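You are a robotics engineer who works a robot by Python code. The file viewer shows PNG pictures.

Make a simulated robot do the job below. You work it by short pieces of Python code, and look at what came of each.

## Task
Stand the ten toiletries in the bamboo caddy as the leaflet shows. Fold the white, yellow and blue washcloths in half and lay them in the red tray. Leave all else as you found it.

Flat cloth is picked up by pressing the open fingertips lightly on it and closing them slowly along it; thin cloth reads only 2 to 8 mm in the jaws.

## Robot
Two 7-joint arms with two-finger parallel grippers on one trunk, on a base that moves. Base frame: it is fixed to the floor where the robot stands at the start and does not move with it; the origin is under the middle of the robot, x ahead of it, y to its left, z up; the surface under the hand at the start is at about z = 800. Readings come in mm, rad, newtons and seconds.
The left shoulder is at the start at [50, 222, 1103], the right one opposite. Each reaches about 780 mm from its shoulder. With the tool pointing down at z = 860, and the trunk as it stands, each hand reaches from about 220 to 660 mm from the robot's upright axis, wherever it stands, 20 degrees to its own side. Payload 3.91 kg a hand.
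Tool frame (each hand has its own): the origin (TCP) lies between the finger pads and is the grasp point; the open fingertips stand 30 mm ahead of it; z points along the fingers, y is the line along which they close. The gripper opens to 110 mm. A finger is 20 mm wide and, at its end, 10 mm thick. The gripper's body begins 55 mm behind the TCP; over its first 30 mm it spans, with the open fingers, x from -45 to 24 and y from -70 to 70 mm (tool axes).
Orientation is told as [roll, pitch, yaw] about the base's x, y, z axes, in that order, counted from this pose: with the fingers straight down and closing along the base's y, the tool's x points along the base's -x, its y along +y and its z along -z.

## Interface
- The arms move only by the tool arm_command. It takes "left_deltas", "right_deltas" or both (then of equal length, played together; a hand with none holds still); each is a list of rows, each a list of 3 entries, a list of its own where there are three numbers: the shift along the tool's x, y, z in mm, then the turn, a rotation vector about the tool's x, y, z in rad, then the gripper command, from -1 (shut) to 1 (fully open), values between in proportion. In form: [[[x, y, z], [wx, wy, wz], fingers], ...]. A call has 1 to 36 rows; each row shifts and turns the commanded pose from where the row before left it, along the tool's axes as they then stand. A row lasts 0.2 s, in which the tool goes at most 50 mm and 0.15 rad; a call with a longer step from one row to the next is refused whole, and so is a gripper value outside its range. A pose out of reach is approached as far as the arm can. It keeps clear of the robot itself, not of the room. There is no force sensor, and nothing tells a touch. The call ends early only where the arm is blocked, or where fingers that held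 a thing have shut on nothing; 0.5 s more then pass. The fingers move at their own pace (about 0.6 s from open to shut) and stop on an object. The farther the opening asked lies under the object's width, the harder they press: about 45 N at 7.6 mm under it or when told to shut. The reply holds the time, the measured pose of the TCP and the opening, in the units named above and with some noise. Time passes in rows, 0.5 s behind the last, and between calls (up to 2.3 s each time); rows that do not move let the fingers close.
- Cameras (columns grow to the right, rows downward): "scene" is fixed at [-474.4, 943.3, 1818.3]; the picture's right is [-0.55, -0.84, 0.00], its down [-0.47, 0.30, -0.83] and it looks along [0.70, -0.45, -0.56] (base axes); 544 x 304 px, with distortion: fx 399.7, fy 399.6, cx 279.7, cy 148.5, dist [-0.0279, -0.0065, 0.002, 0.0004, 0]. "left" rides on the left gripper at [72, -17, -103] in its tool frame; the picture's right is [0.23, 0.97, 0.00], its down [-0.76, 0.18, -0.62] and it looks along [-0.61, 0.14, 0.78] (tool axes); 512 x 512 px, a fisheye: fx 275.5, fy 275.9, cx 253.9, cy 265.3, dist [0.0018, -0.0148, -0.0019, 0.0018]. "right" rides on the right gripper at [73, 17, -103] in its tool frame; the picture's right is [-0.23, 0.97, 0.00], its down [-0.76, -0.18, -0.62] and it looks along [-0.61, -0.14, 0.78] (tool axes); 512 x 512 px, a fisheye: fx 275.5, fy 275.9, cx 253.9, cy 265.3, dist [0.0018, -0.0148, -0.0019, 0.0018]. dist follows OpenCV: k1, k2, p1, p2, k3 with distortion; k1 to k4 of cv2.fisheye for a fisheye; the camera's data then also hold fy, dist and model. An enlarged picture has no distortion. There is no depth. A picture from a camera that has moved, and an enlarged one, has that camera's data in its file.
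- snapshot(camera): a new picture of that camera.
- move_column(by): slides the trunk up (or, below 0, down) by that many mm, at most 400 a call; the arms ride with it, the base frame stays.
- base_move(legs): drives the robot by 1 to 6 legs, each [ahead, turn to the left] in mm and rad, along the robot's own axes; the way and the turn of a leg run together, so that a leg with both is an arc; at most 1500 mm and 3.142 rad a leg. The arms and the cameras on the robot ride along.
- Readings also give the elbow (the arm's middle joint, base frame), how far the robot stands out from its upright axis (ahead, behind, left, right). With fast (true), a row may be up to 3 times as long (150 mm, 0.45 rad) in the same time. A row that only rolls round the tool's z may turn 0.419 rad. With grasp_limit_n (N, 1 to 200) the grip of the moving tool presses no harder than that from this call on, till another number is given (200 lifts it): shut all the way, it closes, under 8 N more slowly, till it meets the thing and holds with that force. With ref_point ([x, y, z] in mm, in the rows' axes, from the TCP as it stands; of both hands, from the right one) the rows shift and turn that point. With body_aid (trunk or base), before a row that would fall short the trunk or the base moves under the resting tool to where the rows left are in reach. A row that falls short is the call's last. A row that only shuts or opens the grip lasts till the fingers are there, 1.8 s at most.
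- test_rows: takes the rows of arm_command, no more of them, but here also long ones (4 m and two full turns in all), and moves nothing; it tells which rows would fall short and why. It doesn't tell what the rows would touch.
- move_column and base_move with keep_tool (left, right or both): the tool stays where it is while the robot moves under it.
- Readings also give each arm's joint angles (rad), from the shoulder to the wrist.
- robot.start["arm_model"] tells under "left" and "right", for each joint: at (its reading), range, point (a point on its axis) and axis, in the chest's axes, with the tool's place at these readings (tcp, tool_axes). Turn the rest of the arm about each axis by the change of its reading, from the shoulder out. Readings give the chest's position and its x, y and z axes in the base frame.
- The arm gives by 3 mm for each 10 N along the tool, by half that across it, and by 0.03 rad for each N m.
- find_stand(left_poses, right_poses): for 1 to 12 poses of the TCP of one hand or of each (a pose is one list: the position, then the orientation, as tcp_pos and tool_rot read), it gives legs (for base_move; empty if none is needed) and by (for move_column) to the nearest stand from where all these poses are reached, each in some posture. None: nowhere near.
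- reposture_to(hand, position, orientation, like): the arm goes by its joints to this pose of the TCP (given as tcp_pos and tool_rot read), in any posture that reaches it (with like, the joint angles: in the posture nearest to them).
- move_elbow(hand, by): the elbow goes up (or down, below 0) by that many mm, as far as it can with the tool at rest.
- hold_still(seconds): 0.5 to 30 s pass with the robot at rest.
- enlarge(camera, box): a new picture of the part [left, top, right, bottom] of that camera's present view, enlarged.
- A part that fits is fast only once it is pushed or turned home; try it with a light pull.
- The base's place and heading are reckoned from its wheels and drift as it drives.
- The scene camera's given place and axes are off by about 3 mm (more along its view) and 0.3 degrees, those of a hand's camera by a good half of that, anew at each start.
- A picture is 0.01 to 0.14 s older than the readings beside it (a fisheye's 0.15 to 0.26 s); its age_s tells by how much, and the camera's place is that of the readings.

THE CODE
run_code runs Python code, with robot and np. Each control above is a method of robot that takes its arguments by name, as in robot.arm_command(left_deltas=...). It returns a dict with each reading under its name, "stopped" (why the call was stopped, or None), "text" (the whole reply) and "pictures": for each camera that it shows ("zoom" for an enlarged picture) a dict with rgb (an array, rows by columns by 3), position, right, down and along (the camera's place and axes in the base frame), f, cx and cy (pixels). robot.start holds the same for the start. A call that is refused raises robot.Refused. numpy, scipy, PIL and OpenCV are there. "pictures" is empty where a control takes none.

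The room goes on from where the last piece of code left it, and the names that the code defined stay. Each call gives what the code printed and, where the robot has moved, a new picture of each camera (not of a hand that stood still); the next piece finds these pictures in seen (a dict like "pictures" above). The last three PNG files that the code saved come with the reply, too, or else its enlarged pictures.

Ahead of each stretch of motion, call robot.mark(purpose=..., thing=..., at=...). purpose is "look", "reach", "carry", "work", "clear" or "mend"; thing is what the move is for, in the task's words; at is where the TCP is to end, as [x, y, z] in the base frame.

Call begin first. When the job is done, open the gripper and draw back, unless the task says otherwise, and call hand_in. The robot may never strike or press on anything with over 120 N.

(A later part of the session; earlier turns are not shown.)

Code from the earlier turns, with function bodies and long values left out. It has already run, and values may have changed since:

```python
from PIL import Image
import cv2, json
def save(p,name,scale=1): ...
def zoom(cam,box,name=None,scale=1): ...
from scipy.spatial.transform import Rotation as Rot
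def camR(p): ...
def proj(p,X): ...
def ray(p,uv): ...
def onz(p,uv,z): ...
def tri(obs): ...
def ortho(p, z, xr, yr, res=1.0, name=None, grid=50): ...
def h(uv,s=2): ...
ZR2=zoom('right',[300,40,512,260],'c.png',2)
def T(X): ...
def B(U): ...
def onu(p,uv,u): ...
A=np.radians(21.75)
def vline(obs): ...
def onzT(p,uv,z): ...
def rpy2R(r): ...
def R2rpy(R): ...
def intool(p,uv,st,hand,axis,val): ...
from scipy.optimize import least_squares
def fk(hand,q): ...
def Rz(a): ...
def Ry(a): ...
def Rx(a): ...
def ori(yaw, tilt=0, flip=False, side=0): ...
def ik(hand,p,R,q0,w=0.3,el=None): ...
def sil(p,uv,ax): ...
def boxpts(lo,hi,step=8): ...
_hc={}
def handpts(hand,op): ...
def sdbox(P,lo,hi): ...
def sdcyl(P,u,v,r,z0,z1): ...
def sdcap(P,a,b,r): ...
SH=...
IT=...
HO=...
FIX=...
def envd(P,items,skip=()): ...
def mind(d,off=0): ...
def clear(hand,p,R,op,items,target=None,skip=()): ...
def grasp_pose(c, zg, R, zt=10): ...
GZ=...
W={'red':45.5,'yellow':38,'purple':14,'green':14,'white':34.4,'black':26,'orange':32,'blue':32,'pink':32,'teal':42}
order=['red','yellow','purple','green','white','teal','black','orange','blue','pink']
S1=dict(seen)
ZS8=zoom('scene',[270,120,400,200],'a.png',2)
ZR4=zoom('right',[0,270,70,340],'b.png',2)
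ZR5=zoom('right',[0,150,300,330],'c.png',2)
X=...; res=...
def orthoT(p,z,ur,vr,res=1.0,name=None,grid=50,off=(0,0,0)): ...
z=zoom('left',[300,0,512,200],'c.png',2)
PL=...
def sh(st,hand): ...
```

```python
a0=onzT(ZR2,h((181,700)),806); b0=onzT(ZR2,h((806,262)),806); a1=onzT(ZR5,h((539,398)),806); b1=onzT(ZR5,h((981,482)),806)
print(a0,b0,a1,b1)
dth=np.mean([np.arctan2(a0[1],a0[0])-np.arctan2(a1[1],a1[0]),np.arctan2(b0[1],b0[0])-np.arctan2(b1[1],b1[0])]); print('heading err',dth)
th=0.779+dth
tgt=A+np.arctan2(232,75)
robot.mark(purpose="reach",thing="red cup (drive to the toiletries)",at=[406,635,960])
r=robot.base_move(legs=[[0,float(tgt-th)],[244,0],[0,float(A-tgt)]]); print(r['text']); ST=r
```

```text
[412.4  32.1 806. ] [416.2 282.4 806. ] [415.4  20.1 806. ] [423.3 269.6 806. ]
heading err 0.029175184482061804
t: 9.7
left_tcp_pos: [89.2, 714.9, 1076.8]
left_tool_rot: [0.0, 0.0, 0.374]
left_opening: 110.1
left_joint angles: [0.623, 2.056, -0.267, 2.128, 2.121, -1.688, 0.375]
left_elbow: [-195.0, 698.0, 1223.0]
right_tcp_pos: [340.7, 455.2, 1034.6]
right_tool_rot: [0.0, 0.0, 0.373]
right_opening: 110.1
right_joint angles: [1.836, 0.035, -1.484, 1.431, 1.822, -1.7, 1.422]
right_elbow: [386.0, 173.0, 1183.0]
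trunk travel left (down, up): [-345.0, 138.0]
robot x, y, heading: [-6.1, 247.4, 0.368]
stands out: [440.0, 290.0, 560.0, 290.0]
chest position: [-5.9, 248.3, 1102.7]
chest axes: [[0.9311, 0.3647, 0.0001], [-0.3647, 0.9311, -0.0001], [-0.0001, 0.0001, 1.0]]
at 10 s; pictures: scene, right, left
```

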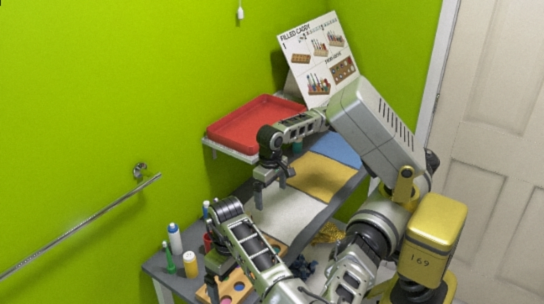

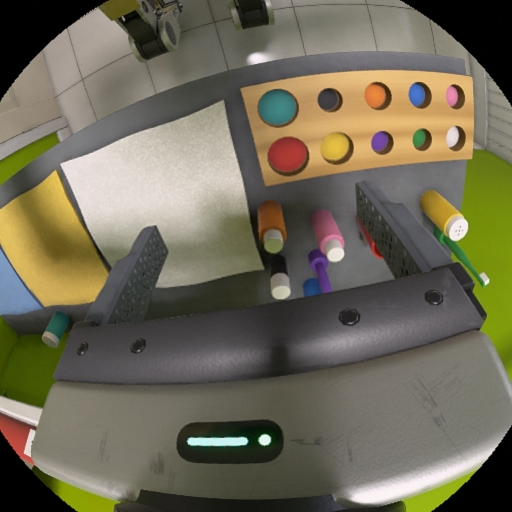

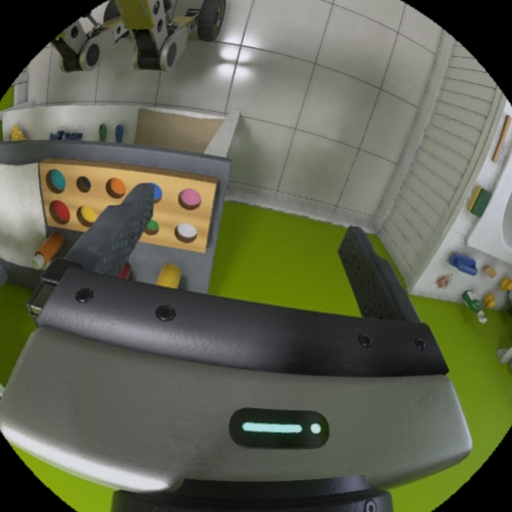

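```python
from scipy.ndimage import map_coordinates, gaussian_filter1d
def toT(p):
    q=dict(p); q['position']=T(p['position'])
    for k in ('right','down','along'): q[k]=T(p[k])
    return q
def zoomat(cam,Xs,ref,margin=6,minw=60):
    # Xs in table frame; ref: a native picture (table frame) of the present view
    uv=proj(ref,np.asarray(Xs,float).reshape(-1,3)); lo=uv.min(0)-margin; hi=uv.max(0)+margin
    c=(lo+hi)/2; w=max(minw,(hi-lo).max())/2
    H,Wd=ref['rgb'].shape[:2]
    box=[int(max(0,c[0]-w)),int(max(0,c[1]-w)),int(min(Wd,c[0]+w)),int(min(H,c[1]+w))]
    return toT(zoom(cam,box))
def edges(p,X,Xn,rng=10,minc=2.0,sig=1.2,prior=None):
    uv=proj(p,X); n=proj(p,Xn)-uv
    return edges2(p,uv,n,rng,minc,sig,prior)
def edges2(p,uv,n,rng=10,minc=2.0,sig=1.2,prior=None):
    n=n/np.linalg.norm(n,axis=1)[:,None]; t=np.stack([-n[:,1],n[:,0]],1)
    s=np.arange(-rng-3,rng+3.01,0.5); im=np.asarray(p['rgb'],float); H,Wd=im.shape[:2]
    prof=0
    for o in (-1.5,0,1.5):
        Q=uv[:,None,:]+s[None,:,None]*n[:,None,:]+o*t[:,None,:]
        prof=prof+np.stack([map_coordinates(im[...,c],[Q[...,1],Q[...,0]],order=1,mode='nearest') for c in range(3)],-1)/3
    g=np.linalg.norm(gaussian_filter1d(prof,sig*2,axis=1,order=1),axis=-1)*2
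    gw=g*np.exp(-0.5*(s/(prior or rng))**2)[None]; gw[:,:6]=0; gw[:,-6:]=0
    i=gw.argmax(1); k=np.arange(len(uv))
    for _ in range(4):
        i=np.clip(i,1,len(s)-2); i=i+(g[k,i+1]>g[k,i]).astype(int)-((g[k,i-1]>g[k,i])&(g[k,i+1]<=g[k,i])).astype(int)
    i=np.clip(i,1,len(s)-2)
    a,b,c=g[k,i-1],g[k,i],g[k,i+1]; d=np.clip(0.5*(a-c)/np.minimum(a-2*b+c,-1e-9),-1,1)
    E=uv+(s[i]+0.5*d)[:,None]*n
    ok=(b>minc)&(E[:,0]>3)&(E[:,0]<Wd-4)&(E[:,1]>3)&(E[:,1]<H-4)&np.isfinite(E).all(1)
    return E,ok
def rays(p,E):
    if p.get('model'): return np.array([ray(p,e) for e in E])
    d=np.stack([(E[:,0]-p['cx'])/p['f'],(E[:,1]-p['cy'])/p['f'],np.ones(len(E))],1)@np.linalg.inv(camR(p)).T
    return d/np.linalg.norm(d,axis=1)[:,None]
def onplane(p,E,z):
    d=rays(p,E); o=np.asarray(p['position']); return o+d*((z-o[2])/d[:,2])[:,None]
def circ(c,r,a): return np.stack([c[0]+r*np.cos(a),c[1]+r*np.sin(a),np.full(len(a),c[2])],1)
def curve_edges(p,X,Xt,rng,**k):
    uv=proj(p,X); t=proj(p,Xt)-uv; return edges2(p,uv,np.stack([t[:,1],-t[:,0]],1),rng,**k)
def pxmm(p,c): 
    c=np.asarray(c,float); return p['f']/((c-p['position'])@p['along'])
def fitcirc(p,c,r,fixr=False,rngs=(2.5,1.0,0.5),arc=None,n=96,dbg=None):
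    c=np.array(c,float); a=np.linspace(0,2*np.pi,n,endpoint=False) if arc is None else np.linspace(arc[0],arc[1],n)
    for rg in rngs:
        E,ok=curve_edges(p,circ(c,r,a),circ(c,r,a+0.01),max(2,rg*pxmm(p,c)))
        E=E[ok]
        if len(E)<8: return c,r,9,E
        Q=onplane(p,E,c[2])[:,:2]; r0=r
        s=least_squares(lambda x:np.hypot(*(Q-x[:2]).T)-(r0 if fixr else x[2]),[c[0],c[1],r],loss='cauchy',f_scale=0.25)
        c[:2]=s.x[:2]; r=r0 if fixr else s.x[2]
    good=np.abs(s.fun)<0.6
    return c,r,float(np.median(np.abs(s.fun))),E[good]
def overlay(p,name,pts=(),curves=(),scale=2):
    im=cv2.resize(np.asarray(p['rgb']).astype(np.uint8),None,fx=scale,fy=scale,interpolation=cv2.INTER_CUBIC)
    for X in curves:
        uv=(proj(p,X)+0.5)*scale-0.5
        for q in uv:
            if np.isfinite(q).all(): cv2.circle(im,(int(round(q[0])),int(round(q[1]))),1,(0,255,255),-1)
    for E in pts:
        for q in (E+0.5)*scale-0.5: cv2.circle(im,(int(round(q[0])),int(round(q[1]))),1,(255,0,255),-1)
    if name: Image.fromarray(im).save(name)
    return im
HR={'teal':22.05,'red':24.05,'black':14.2,'yellow':20.1,'orange':17.05,'blue':17.05,'pink':17.05,'purple':15.05,'green':15.05,'white':18.2}
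S2={k:toT(v) for k,v in seen.items()}
for n,uv in [('teal',(277.5,107)),('red',(288.5,155)),('pink',(456,96)),('white',(456,138))]: print(n,onz(S2['right'],uv,828.5),HO[n])
for n,uv in [('teal',(56,180)),('red',(60,212)),('pink',(190,199)),('white',(186,232))]: print(n,onz(S2['left'],uv,828.5),HO[n])
for i in range(3): 
    p=robot.snapshot(camera='left')['pictures']['left']; print(np.round(p['position'],2).tolist(),p['along'].tolist())
```

```text
teal [447.1 331.5 828.5] [439.3, 335.4]
red [504.6 332.3 828.5] [496.8, 335.6]
pink [447.5 565.5 828.5] [440.3, 566.5]
white [505.9 564.3 828.5] [497.7, 566.7]
teal [448.9 333.6 828.5] [439.3, 335.4]
red [508.2 333.3 828.5] [496.8, 335.6]
pink [451.3 563.1 828.5] [440.3, 566.5]
white [507.6 562.5 828.5] [497.7, 566.7]
[27.7, 673.3, 1179.9] [0.5122, 0.3543, -0.7824]
[27.7, 673.3, 1179.9] [0.5122, 0.3543, -0.7824]
[27.7, 673.3, 1179.9] [0.5122, 0.3543, -0.7824]
at 10 s; pictures: none, as the robot has not moved
```

```python
ZC=828.5
HO={k:[v[0]+8,v[1]-3] for k,v in HO.items()}
OBS=[]  # rim edge pixels for calibration: (hand, picture, hole name, pixels)
def look_holes(hand,ref,groups,store=True,name=None,fixr=False,rngs=(3,1.0,0.5)):
    out={}; ims=[]
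    for g in groups:
        Z=zoomat(hand,np.vstack([circ(HO[n]+[ZC],HR[n]+3,np.linspace(0,6.28,12)) for n in g]),ref); Es=[]
        for n in g:
            c,r,e,E=fitcirc(Z,HO[n]+[ZC],HR[n],fixr,rngs); out[n]=c; Es.append(E)
            print(hand,n,np.round(c[:2],2).tolist(),'r %.2f med %.2f n %d'%(r,e,len(E)))
            if store: OBS.append((hand,{k:v for k,v in Z.items() if k!='rgb'},n,E))
        ims.append(overlay(Z,None,Es,scale=1))
    if name: Image.fromarray(np.hstack(ims)).save(name)
    return out
o1=look_holes('right',S2['right'],[['teal','red','black','yellow'],['orange','purple','blue','green'],['pink','white']],name='a.png')
_h=dict(HO); HO={k:[v[0]+2.5,v[1]] for k,v in HO.items()}
o2=look_holes('left',S2['left'],[['teal','red','black'],['orange'],['pink','white']],name='b.png'); HO=_h
```

```text
right teal [448.79, 332.12] r 22.37 med 0.07 n 96
right red [507.01, 332.06] r 24.34 med 0.07 n 96
right black [448.77, 390.39] r 14.38 med 0.04 n 96
right yellow [507.02, 390.38] r 20.30 med 0.08 n 96
right orange [448.63, 448.42] r 17.35 med 0.06 n 96
right purple [506.77, 448.37] r 15.31 med 0.05 n 96
right blue [448.66, 506.57] r 17.31 med 0.05 n 96
right green [506.75, 506.47] r 15.29 med 0.04 n 96
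right pink [448.47, 564.54] r 17.24 med 0.04 n 96
right white [506.57, 564.45] r 18.18 med 0.06 n 93
left teal [451.76, 331.3] r 22.09 med 0.06 n 96
left red [509.58, 330.99] r 24.08 med 0.07 n 96
left black [451.93, 389.07] r 14.19 med 0.05 n 96
left orange [452.12, 447.03] r 17.26 med 0.05 n 96
left pink [452.57, 562.55] r 17.15 med 0.06 n 96
left white [510.4, 562.36] r 18.16 med 0.06 n 96
at 10 s; pictures: a.png, b.png
```

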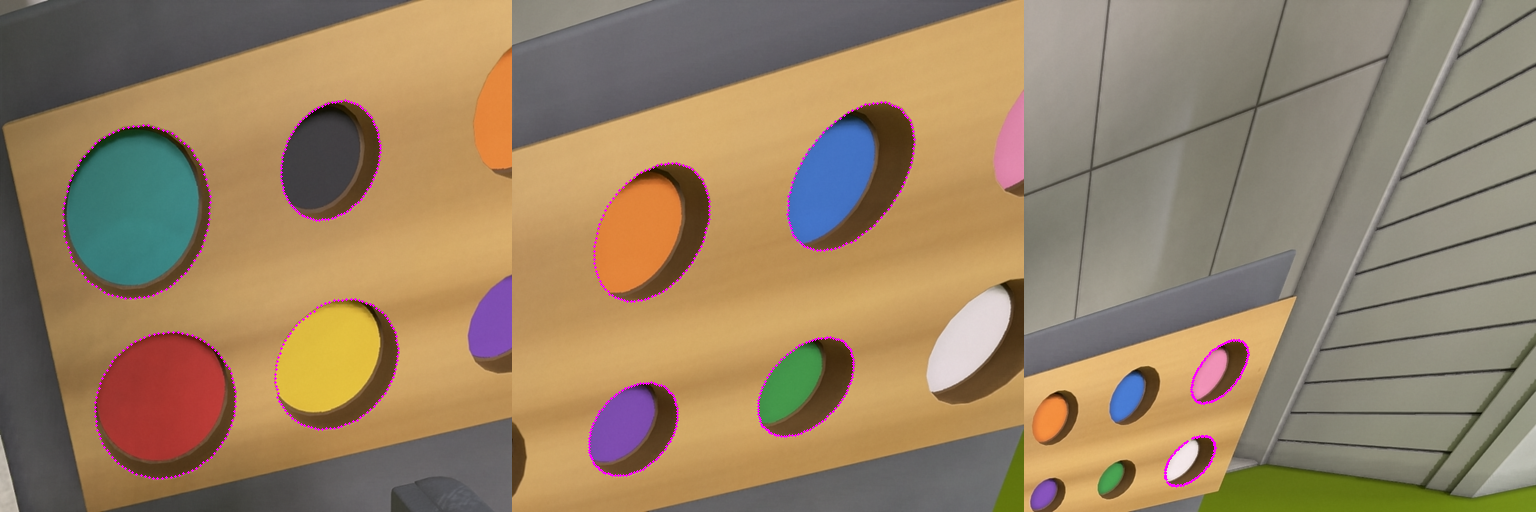

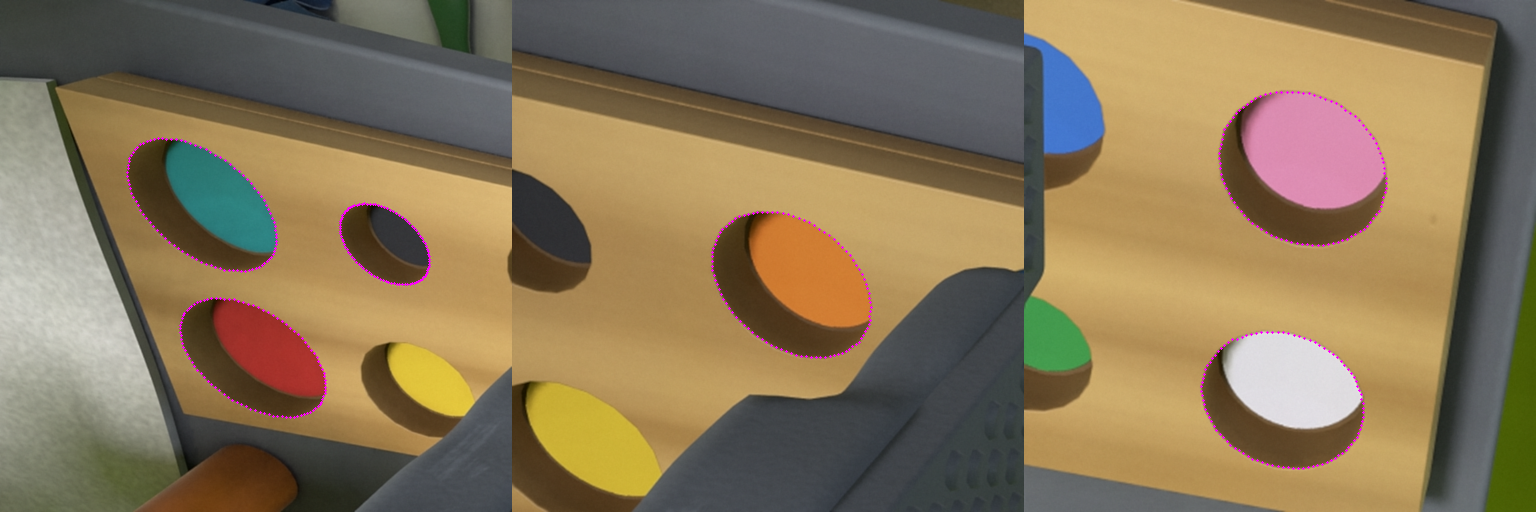

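```python
from scipy.spatial.transform import Slerp
np.set_printoptions(precision=2,suppress=True,linewidth=160)
# shift the world model into the present odometry frame
DU=np.array([10.0,-3.5,0])
for k in IT: IT[k]=list(np.array(IT[k],float)+DU)
for k in FIX: FIX[k]=(list(np.array(FIX[k][0])+DU),list(np.array(FIX[k][1])+DU))
RAILO=DU.copy()
def envd(P,items,skip=()):
    out={}
    for k,(lo,hi) in FIX.items():
        if k not in skip: out[k]=sdbox(P,lo,hi)
    Q=P-RAILO
    out['rail']=np.minimum(sdcap(Q,[708,512,1124],[708,1300,1124],10),sdcap(Q,[708,530,1124],[770,530,1124],10))
    for k,c in items.items():
        if k not in skip: out[k]=np.min([sdcyl(P,c[0],c[1],r,c[2]+a,c[2]+b) for r,a,b in SH[k]],0)
    return out
HO={k:list((np.array(o1[k][:2])+[1.3,-0.8])) for k in o1}
def handpts(hand,op):
    key=(hand,round(op))
    if key in _hc: return _hc[key]
    w=op/2; P=[]
    for s in (1,-1):
        f=np.vstack([boxpts([-10,w,4],[10,w+10,31],5),boxpts([-10,w,-55],[10,w+15,4],7),boxpts([-12,w,-75],[12,w+16,-45],8)]); f[:,1]*=s; P.append(f)
    F=np.vstack(P)
    Bd=[boxpts([-24,-55,-106],[24,55,-55],8),boxpts([-45,-35,-120],[-24,35,-68],8)]
    sy=-17 if hand=='left' else 17
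    Bd.append(boxpts([62,sy-19,-135],[102,sy+19,-92],9)); Bd.append(boxpts([30,sy-10,-150],[75,sy+10,-115],10))
    a=np.linspace(0,2*np.pi,20,endpoint=False)
    for z in range(-110,-191,-15): Bd.append(np.stack([40*np.cos(a),40*np.sin(a),np.full(20,z)],-1))
    _hc[key]=(F,np.vstack(Bd)); return _hc[key]
_hc.clear()
def pose(hand,st=None):
    st=st or ST
    return T(st[hand+'_tcp_pos']), Rz(-A)@rpy2R(st[hand+'_tool_rot'])
GRIP={'left':110.,'right':110.}
def WP(p,R=None,op=None,v=170,w=0.6,t=None): return dict(p=None if p is None else np.array(p,float),R=R,op=op,v=v,w=w,t=t)
def path(hand,wps,blend=0.3,start=None):
    p,R=start or pose(hand); op=GRIP[hand]; ts=[0]; Ps=[p]; Rs=[R]; Os=[op]
    for w in wps:
        p2=Ps[-1] if w['p'] is None else w['p']; R2=Rs[-1] if w['R'] is None else w['R']; o2=Os[-1] if w['op'] is None else w['op']
        d=max(np.linalg.norm(p2-Ps[-1])/w['v'],Rot.from_matrix(R2@Rs[-1].T).magnitude()/w['w'],0.02,w['t'] or 0)
        ts.append(ts[-1]+d); Ps.append(p2); Rs.append(R2); Os.append(o2)
    ts=np.array(ts); tot=ts[-1]+blend; n=int(np.ceil(tot/0.2-1e-6)); sl=Slerp(ts,Rot.from_matrix(np.array(Rs))); Ps=np.array(Ps)
    out=[(p,R,op)]
    for i in range(1,n+1):
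        t=tot*i/n; tt=np.clip(np.linspace(t-blend,t,9),0,ts[-1])
        out.append((np.array([np.interp(tt,ts,Ps[:,j]).mean() for j in range(3)]),sl(tt).mean().as_matrix(),float(np.interp(min(t,ts[-1]),ts,Os))))
    return out
def rows_of(pth):
    rows=[]
    for (p0,R0_,_),(p1,R1,o) in zip(pth[:-1],pth[1:]):
        rows.append([[round(float(x),3) for x in R0_.T@(p1-p0)],[round(float(x),5) for x in Rot.from_matrix(R0_.T@R1).as_rotvec()],float(np.clip(o/55-1,-1,1))])
    return rows
HELD={'left':None,'right':None}  # (name, foot in tool frame, axis in tool frame)
def itempts(n,c,ax):
    a=np.linspace(0,2*np.pi,16,endpoint=False); e1=np.cross(ax,[1,0.1,0]); e1/=np.linalg.norm(e1); e2=np.cross(ax,e1)
    return np.vstack([c+z*ax+r*(np.cos(a)[:,None]*e1+np.sin(a)[:,None]*e2) for r,z0,z1 in SH[n] for z in np.linspace(z0,z1,max(2,int((z1-z0)/12)+1))])
def check(hand,pth,target=None,skip=(),verbose=False):
    res=[]; held=HELD[hand]; its={k:v for k,v in IT.items() if not(held and k==held[0])}
    for i,(p,R,o) in enumerate(pth):
        c=clear(hand,p,R,W[held[0]] if held else o,its,target,skip)
        if held:
            d=mind(envd(itempts(held[0],p+R@held[1],R@held[2]),its,('table','caddy')+tuple(skip))); c=min(c,(d[0],'item-'+d[1]))
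        res.append((round(c[0],1),c[1],i))
    if verbose: print(res)
    return sorted(res)[:3]
def go(left=None,right=None,blend=0.3,limit=None,target=None,dry=False,skip=(),minclear=2):
    global ST
    P={hd:path(hd,w,blend) for hd,w in (('left',left),('right',right)) if w}
    n=max(len(p) for p in P.values())
    for hd in P:
        P[hd]+= [P[hd][-1]]*(n-len(P[hd]))
        c=check(hd,P[hd],target,skip); print(hd,'rows',n-1,'clear',c)
        if c[0][0]<minclear and not dry: raise RuntimeError('too close')
    rows={hd+'_deltas':rows_of(P[hd]) for hd in P}
    if dry:
        print(robot.test_rows(**{k:v[:36] for k,v in rows.items()})['text']); return P
    for i in range(0,n-1,36):
        kw={k:v[i:i+36] for k,v in rows.items()}
        if limit: kw['grasp_limit_n']=limit
        ST=robot.arm_command(**kw)
        if ST['stopped']: print('STOPPED',ST['stopped']); break
    for hd in P:
        GRIP[hd]=P[hd][-1][2]; p,R=pose(hd)
        print(hd,'t',ST['t'],'at',p,'err',p-P[hd][-1][0],'rot err',Rot.from_matrix(R@P[hd][-1][1].T).as_rotvec()*1000,'open',ST[hd+'_opening'],'q',ST[hd+'_joint angles'],'elbow',T(ST[hd+'_elbow']))
    return P
print(pose('left')[0],pose('right')[0],T(ST['chest position']))
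Rg=ori(0,15); pg=grasp_pose(IT['red'],55,Rg,12)
hov=pg+[-22,0,62]
Lw=[WP(hov+[-60,25,50],Rg,75),WP(hov,Rg,66,v=120)]; Rw=[WP([465,120,1000],ori(0,10),110,v=170)]
_=go(left=Lw,right=Rw,dry=True)
```

```text
[ 347.76  630.95 1076.8 ] [ 485.12  296.55 1034.6 ] [  86.53  232.81 1102.7 ]
left rows 13 clear [(23.4, 'fing-pink', 13), (29.4, 'fing-pink', 12), (46.0, 'fing-pink', 11)]
right rows 13 clear [(34.0, 'body-shelf', 0), (35.9, 'body-shelf', 1), (41.0, 'body-shelf', 2)]
every row is in reach
at 10 s; pictures: scene
```

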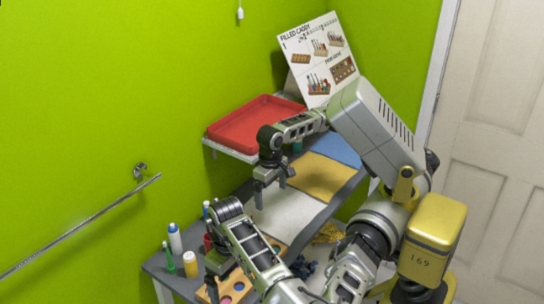

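```python
def ipts(n,c=None): return itempts(n,np.array(IT[n] if c is None else c,float),np.array([0,0,1.]))
KEEP={}
for n in ('orange','black','pink','yellow','green','teal'): KEEP[n]=[('right',zoomat('right',ipts(n),S2['right'],margin=8))]
KEEP['whitecloth']=[('right',toT(zoom('right',[50,90,280,320])))]
FING={'left':[toT(zoom('left',[100,160,190,250])),toT(zoom('left',[320,205,410,295])),pose('left'),ST['left_opening']],
      'right':[toT(zoom('right',[100,205,190,295])),toT(zoom('right',[330,160,420,250])),pose('right'),ST['right_opening']]}
Image.fromarray(np.hstack([overlay(z,None) for z in FING['left'][:2]])).save('a.png')
robot.mark(purpose="reach",thing="red cup",at=B(pg).tolist())
_=go(left=Lw,right=Rw)
```

```text
left rows 13 clear [(23.4, 'fing-pink', 13), (29.4, 'fing-pink', 12), (46.0, 'fing-pink', 11)]
right rows 13 clear [(34.0, 'body-shelf', 0), (35.9, 'body-shelf', 1), (41.0, 'body-shelf', 2)]
left t 12.7 at [598.07 436.35 929.2 ] err [ 0.17 -0.15 -0.39] rot err [-1.93  1.8  -1.13] open 67.0 q [-0.967, 2.531, 0.754, 1.723, 1.806, -0.941, 0.923] elbow [ 354.13  612.37 1233.  ]
right t 12.7 at [465.3  120.02 999.8 ] err [ 0.3   0.02 -0.2 ] rot err [ 1.97  1.53 -4.26] open 110.1 q [1.798, 0.674, -1.511, 2.093, 1.653, -1.627, 1.421] elbow [ 372.65 -161.59 1158.  ]
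at 13 s; pictures: scene, right, left
```

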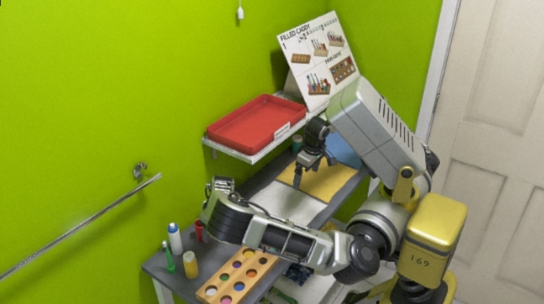

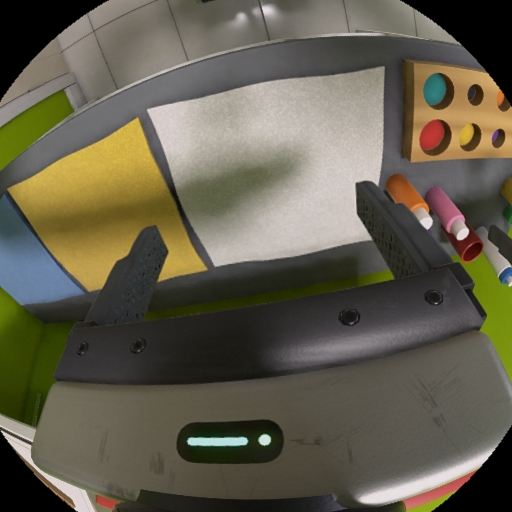

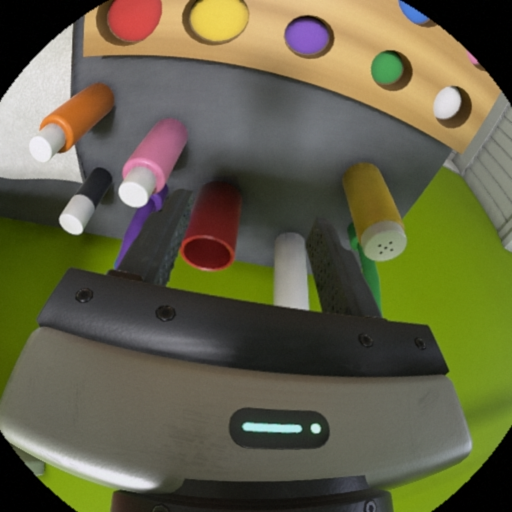

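```python
S3={k:toT(v) for k,v in seen.items()}
o3=look_holes('left',S3['left'],[['red'],['yellow'],['purple'],['green'],['white']],name='a.png')
o4=look_holes('right',S3['right'],[['teal','red'],['black','yellow'],['purple','orange']],name='b.png')
for n in ('red','yellow','orange','pink','black','white'): KEEP.setdefault(n,[]).append(('left',zoomat('left',ipts(n),S3['left'],margin=8)))
KEEP['red'].append(('right',zoomat('right',ipts('red'),S3['right'],margin=8)))
Image.fromarray(np.hstack([overlay(z[1],None) for z in KEEP['red']])).save('c.png')
```

```text
left red [510.21, 330.29] r 23.98 med 0.07 n 96
left yellow [509.9, 390.15] r 17.36 med 0.05 n 79
left purple [511.12, 445.18] r 15.17 med 0.06 n 96
left green [511.53, 502.56] r 15.14 med 0.05 n 96
left white [511.92, 559.91] r 18.07 med 0.06 n 96
right teal [447.51, 331.61] r 22.19 med 0.06 n 96
right red [505.49, 331.35] r 24.12 med 0.06 n 96
right black [447.57, 389.68] r 14.23 med 0.06 n 96
right yellow [505.55, 389.42] r 20.13 med 0.06 n 96
right purple [505.63, 447.39] r 15.17 med 0.05 n 96
right orange [447.65, 447.67] r 17.23 med 0.05 n 96
at 13 s; pictures: b.png
```

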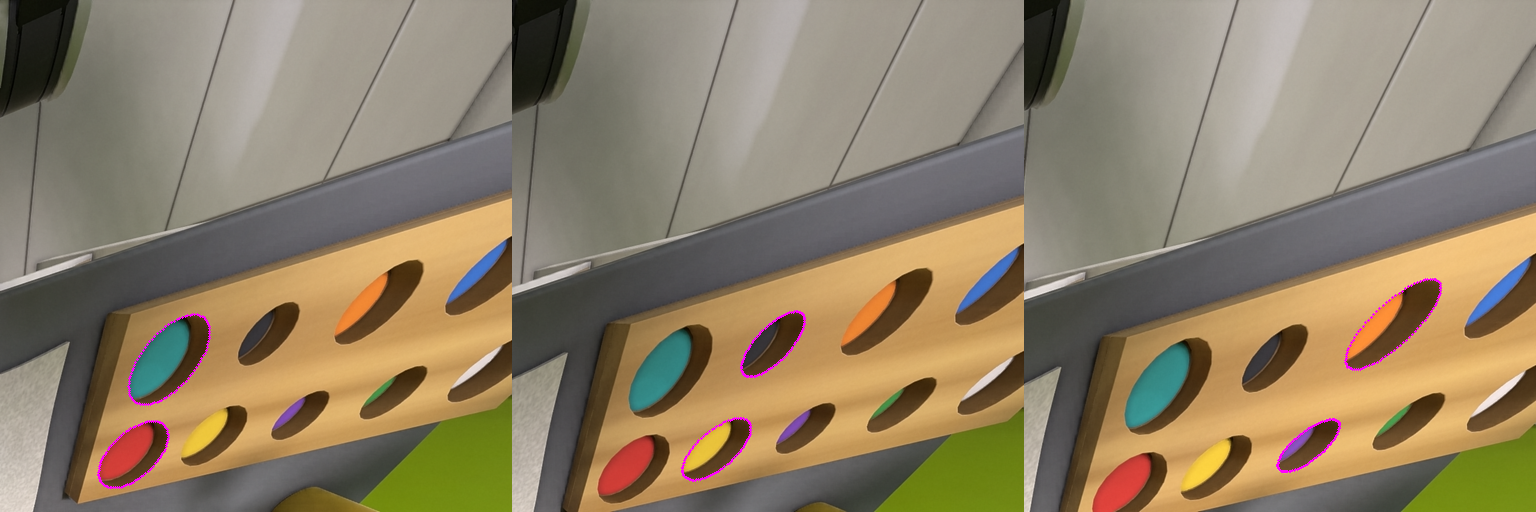

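```python
OBS=[o for i,o in enumerate(OBS) if i!=17]
GI={'teal':(0,0),'black':(0,1),'orange':(0,2),'blue':(0,3),'pink':(0,4),'red':(1,0),'yellow':(1,1),'purple':(1,2),'green':(1,3),'white':(1,4)}
CAL={'left':np.zeros(6),'right':np.zeros(6)}
def cal(p,hand,x=None,dv=None):
    x=CAL[hand] if x is None else x; q=dict(p); M=camR(p); U,_,Vt=np.linalg.svd(M); M=U@Vt
    q['position']=p['position']+M.T@x[:3]; M2=Rot.from_rotvec(x[3:]*1e-3).as_matrix().T@M
    if dv is not None:
        q['position']=q['position']+dv[:3]; M2=M2@Rot.from_rotvec(dv[3:]*1e-3).as_matrix().T
    q['right'],q['down'],q['along']=M2; return q
def holec(cp,n):
    i,j=GI[n]; return np.array([cp[0],cp[1],cp[3]])+Rz(cp[2]*1e-3)@np.array([(i-0.5)*58,(j-2)*58,0])
EXTRA=[]
def bundle(verbose=True):
    keys=sorted({(o[0],tuple(np.round(o[1]['position'],0))) for o in OBS}); nv=len(keys); names=list(GI)
    vi=[keys.index((o[0],tuple(np.round(o[1]['position'],0)))) for o in OBS]
    def f(x):
        cp=x[:4]; cl={'left':x[4:10],'right':x[10:16]}; rr=dict(zip(names,x[16:26])); dv=x[26:].reshape(nv,6); e=[]
        for (hd,p,n,E),k in zip(OBS,vi):
            c=holec(cp,n); Q=onplane(cal(p,hd,cl[hd],dv[k]),E[::5],c[2]); e.append((np.hypot(*(Q-c)[:,:2].T)-rr[n])/0.25)
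        for hd in cl: e.append(cl[hd]/[1.5,1.5,1.5,3,3,3])
        for g in EXTRA: e.append(g(cl))
        e.append((dv/[0.4,0.4,0.4,1,1,1]).ravel()); return np.concatenate(e)
    x0=np.concatenate([[478,448,0,828.5],CAL['left'],CAL['right'],[HR[n] for n in names],np.zeros(6*nv)])
    s=least_squares(f,x0,loss='soft_l1'); x=s.x; sd=np.sqrt(np.diag(np.linalg.inv(s.jac.T@s.jac)))
    if verbose:
        print('caddy',x[:4],sd[:4]); print('left',x[4:10],sd[4:10]); print('right',x[10:16],sd[10:16]); print(dict(zip(names,np.round(x[16:26],2).tolist())))
        for k,d in zip(keys,x[26:].reshape(nv,6)): print(k[0],d)
        print('rms',np.sqrt(np.mean(s.fun**2)))
    return x
x=bundle()
Image.fromarray(np.hstack([overlay(z,None,scale=1) for z in FING['left'][:2]])).resize((1536,768),Image.LANCZOS).save('a.png')
Image.fromarray(np.hstack([overlay(z,None,scale=1) for z in FING['right'][:2]])).resize((1536,768),Image.LANCZOS).save('b.png')
Image.fromarray(np.hstack([overlay(z[1],None,scale=1) for z in KEEP['red']])).resize((1536,768),Image.LANCZOS).save('c.png')
```

```text
caddy [481.43 446.95  -5.16 827.89] [1.3  1.28 1.83 1.36]
left [ 0.77  0.65 -0.87  0.14  1.18  0.66] [1.28 1.15 1.44 1.43 1.55 1.53]
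right [-0.42  0.43  3.14 -2.7  -0.68  5.58] [1.23 1.11 1.62 1.23 1.59 1.88]
{'teal': 22.19, 'black': 14.25, 'orange': 17.27, 'blue': 17.27, 'pink': 17.21, 'red': 24.16, 'yellow': 20.19, 'purple': 15.26, 'green': 15.27, 'white': 18.23}
left [ 0.1  -0.25 -0.18 -0.17 -0.07 -1.24]
left [-0.18  0.33  0.22  0.08  0.12  1.61]
right [ 0.15  0.49  0.04 -1.2  -0.48  0.42]
right [-0.07 -0.8  -0.08  1.18  0.18 -1.28]
rms 0.38947319784146456
at 13 s; pictures: a.png, b.png, c.png
```

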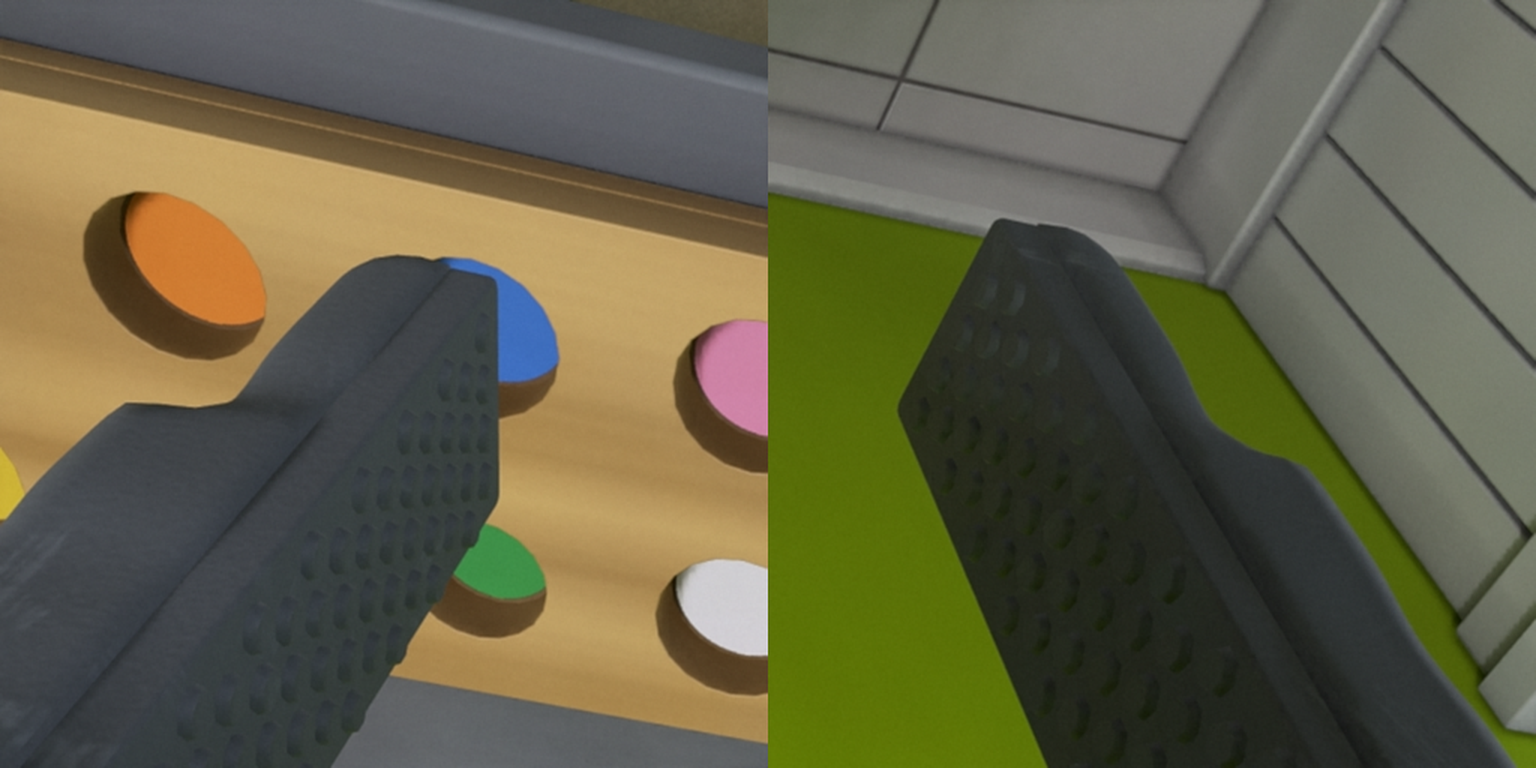

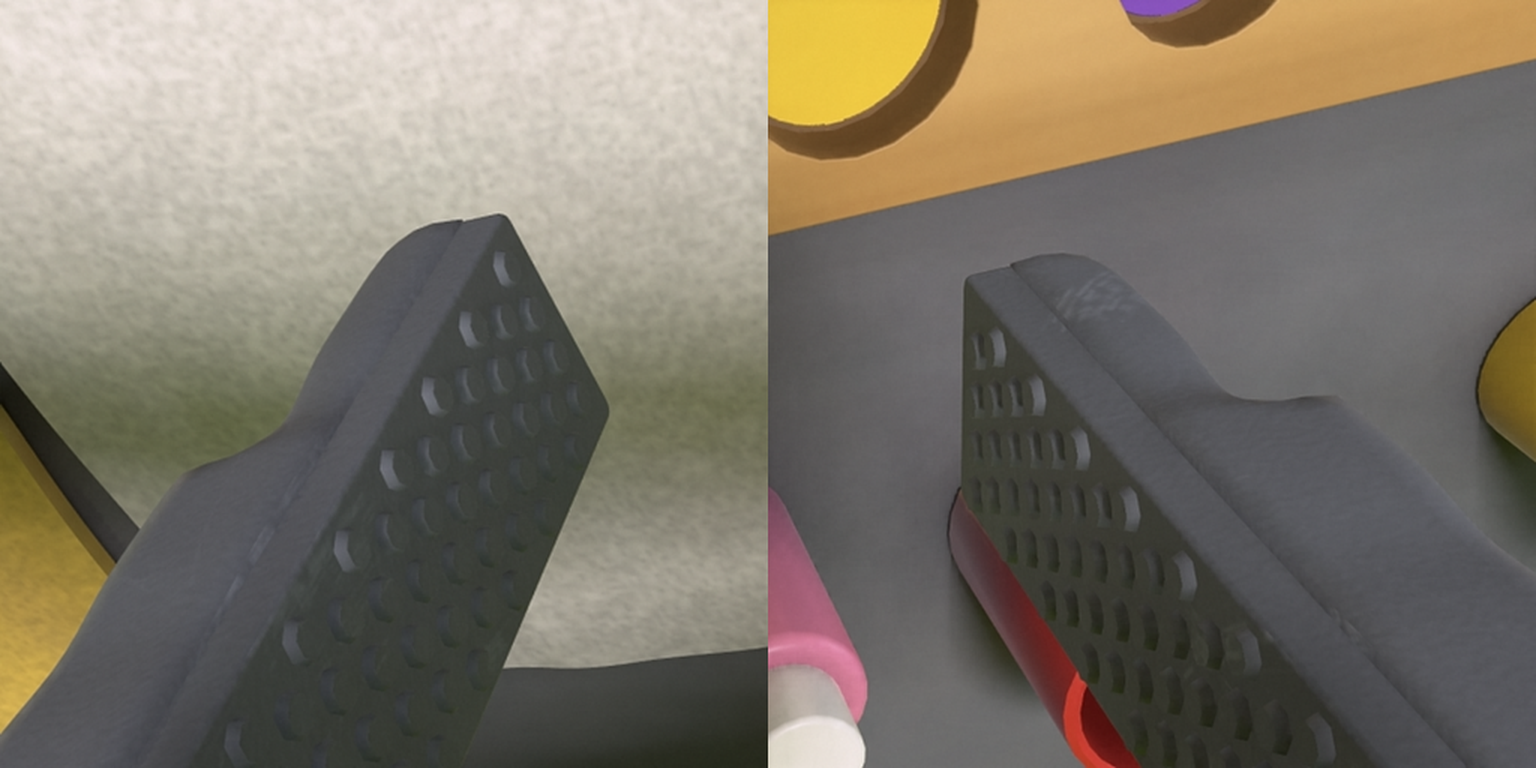

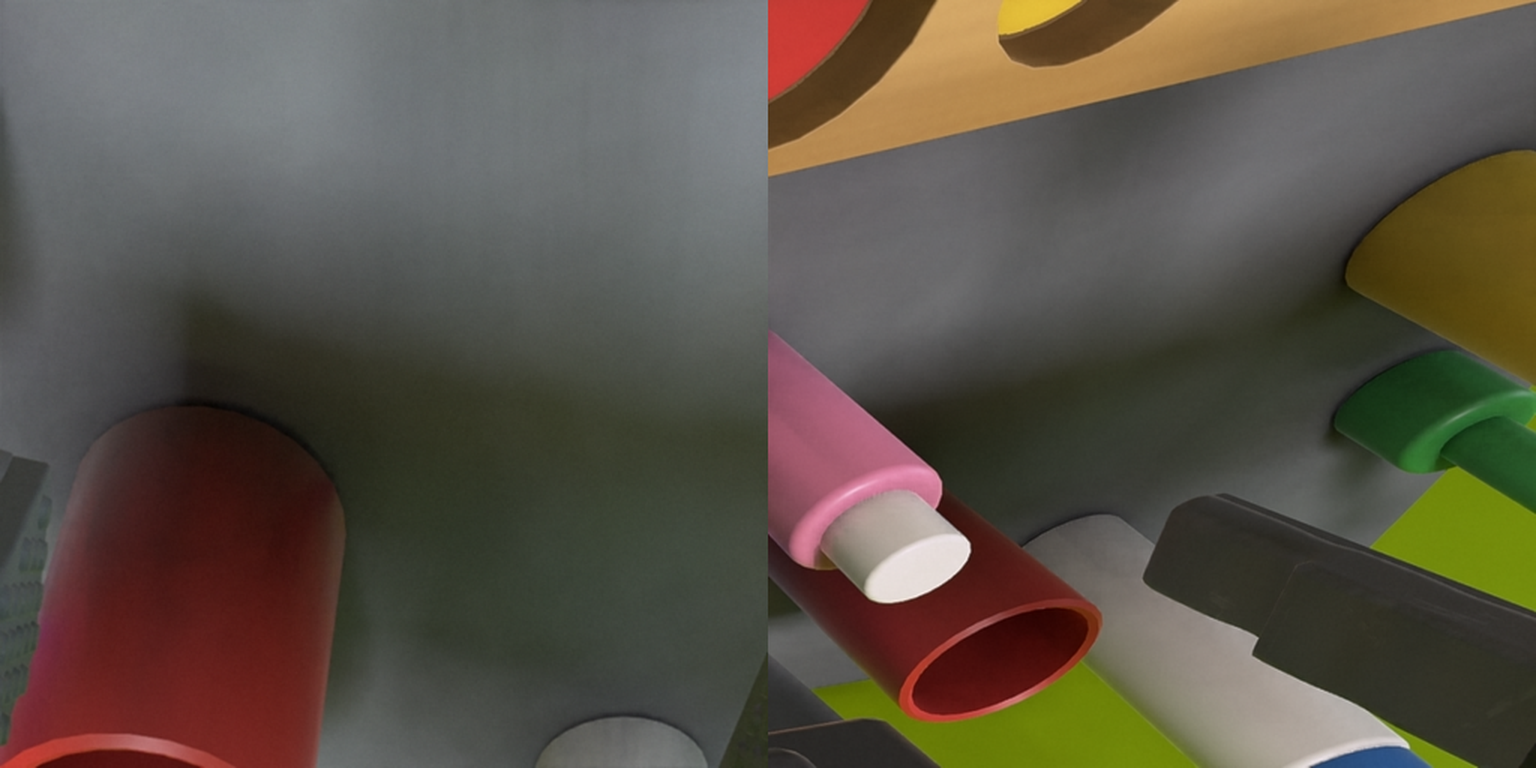

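```python
ref=S3['left']
print(proj(ref,ipts('red')).min(0),proj(ref,ipts('red')).max(0))
for box in ([170,170,280,280],[200,200,300,300],[224,235,284,295],[100,100,160,160],[400,60,460,120],[300,300,360,360]):
    z=toT(zoom('left',box)); 
    cs=[proj(ref,z['position']+100*ray(z,uv)) for uv in ((0,0),(511,0),(511,511),(0,511),(255.5,255.5))]
    print(box,z['f'],z['cx'],z['cy'],np.round(cs,0).tolist())
```

```text
[215.88 132.25] [283.71 233.33]
[170, 170, 280, 280] 1197.8 393.1 445.8 [[170.0, 170.0], [280.0, 167.0], [281.0, 280.0], [167.0, 280.0], [223.0, 222.0]]
[200, 200, 300, 300] 1367.8 276.1 335.3 [[200.0, 200.0], [300.0, 200.0], [301.0, 300.0], [199.0, 300.0], [250.0, 249.0]]
[224, 235, 284, 295] 1910.0 255.3 257.6 [[218.0, 229.0], [290.0, 229.0], [290.0, 301.0], [218.0, 301.0], [254.0, 265.0]]
[100, 100, 160, 160] 1381.9 1023.4 1091.3 [[99.0, 100.0], [170.0, 87.0], [161.0, 160.0], [85.0, 170.0], [126.0, 126.0]]
[400, 60, 460, 120] 793.5 -525.1 1032.1 [[374.0, 30.0], [460.0, 60.0], [490.0, 146.0], [400.0, 120.0], [437.0, 83.0]]
[300, 300, 360, 360] 1910.0 -311.1 -227.0 [[298.0, 298.0], [365.0, 296.0], [361.0, 362.0], [296.0, 366.0], [332.0, 332.0]]
at 13 s; pictures: 091_zoom.png, 092_zoom.png, 093_zoom.png
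```

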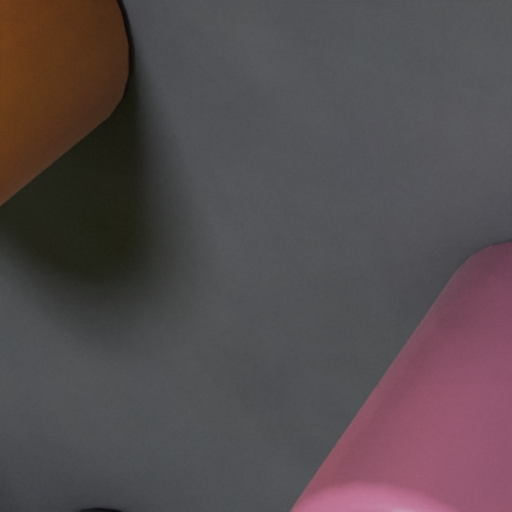

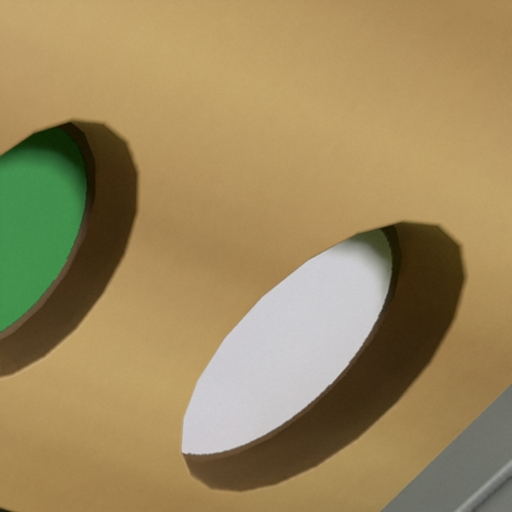

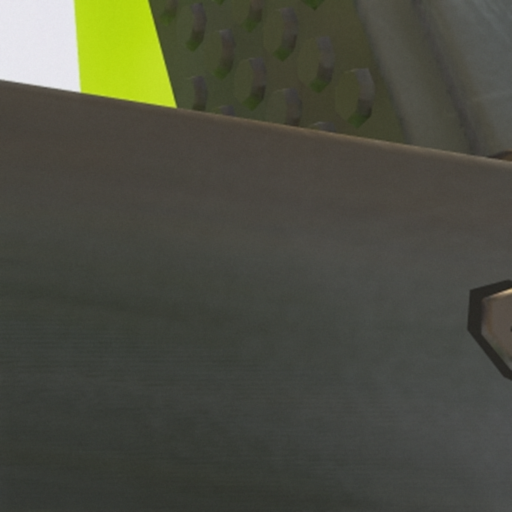

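```python
CAL['left']=x[4:10].copy(); CAL['right']=x[10:16].copy(); CP=x[:4].copy(); ZC=float(CP[3])
for n in HO: HO[n]=list(holec(CP,n)[:2])
HR=dict(zip(list(GI),x[16:26].tolist()))
za=toT(zoom('left',[20,70,430,330])); zs=toT(zoom('scene',[145,190,270,304]))
cv=[circ(np.array(IT[n])+[0,0,z],SH[n][0][0],np.linspace(0,6.28,60)) for n in IT for z in (0,SH[n][0][2])]
overlay(cal(za,'left'),'a.png',curves=cv,scale=2)
save(zs,'b.png',2)
overlay(cal(S2['right'],'right'),'c.png',curves=cv[:2],scale=2)
```

```text
at 13 s; pictures: a.png, b.png, c.png
```

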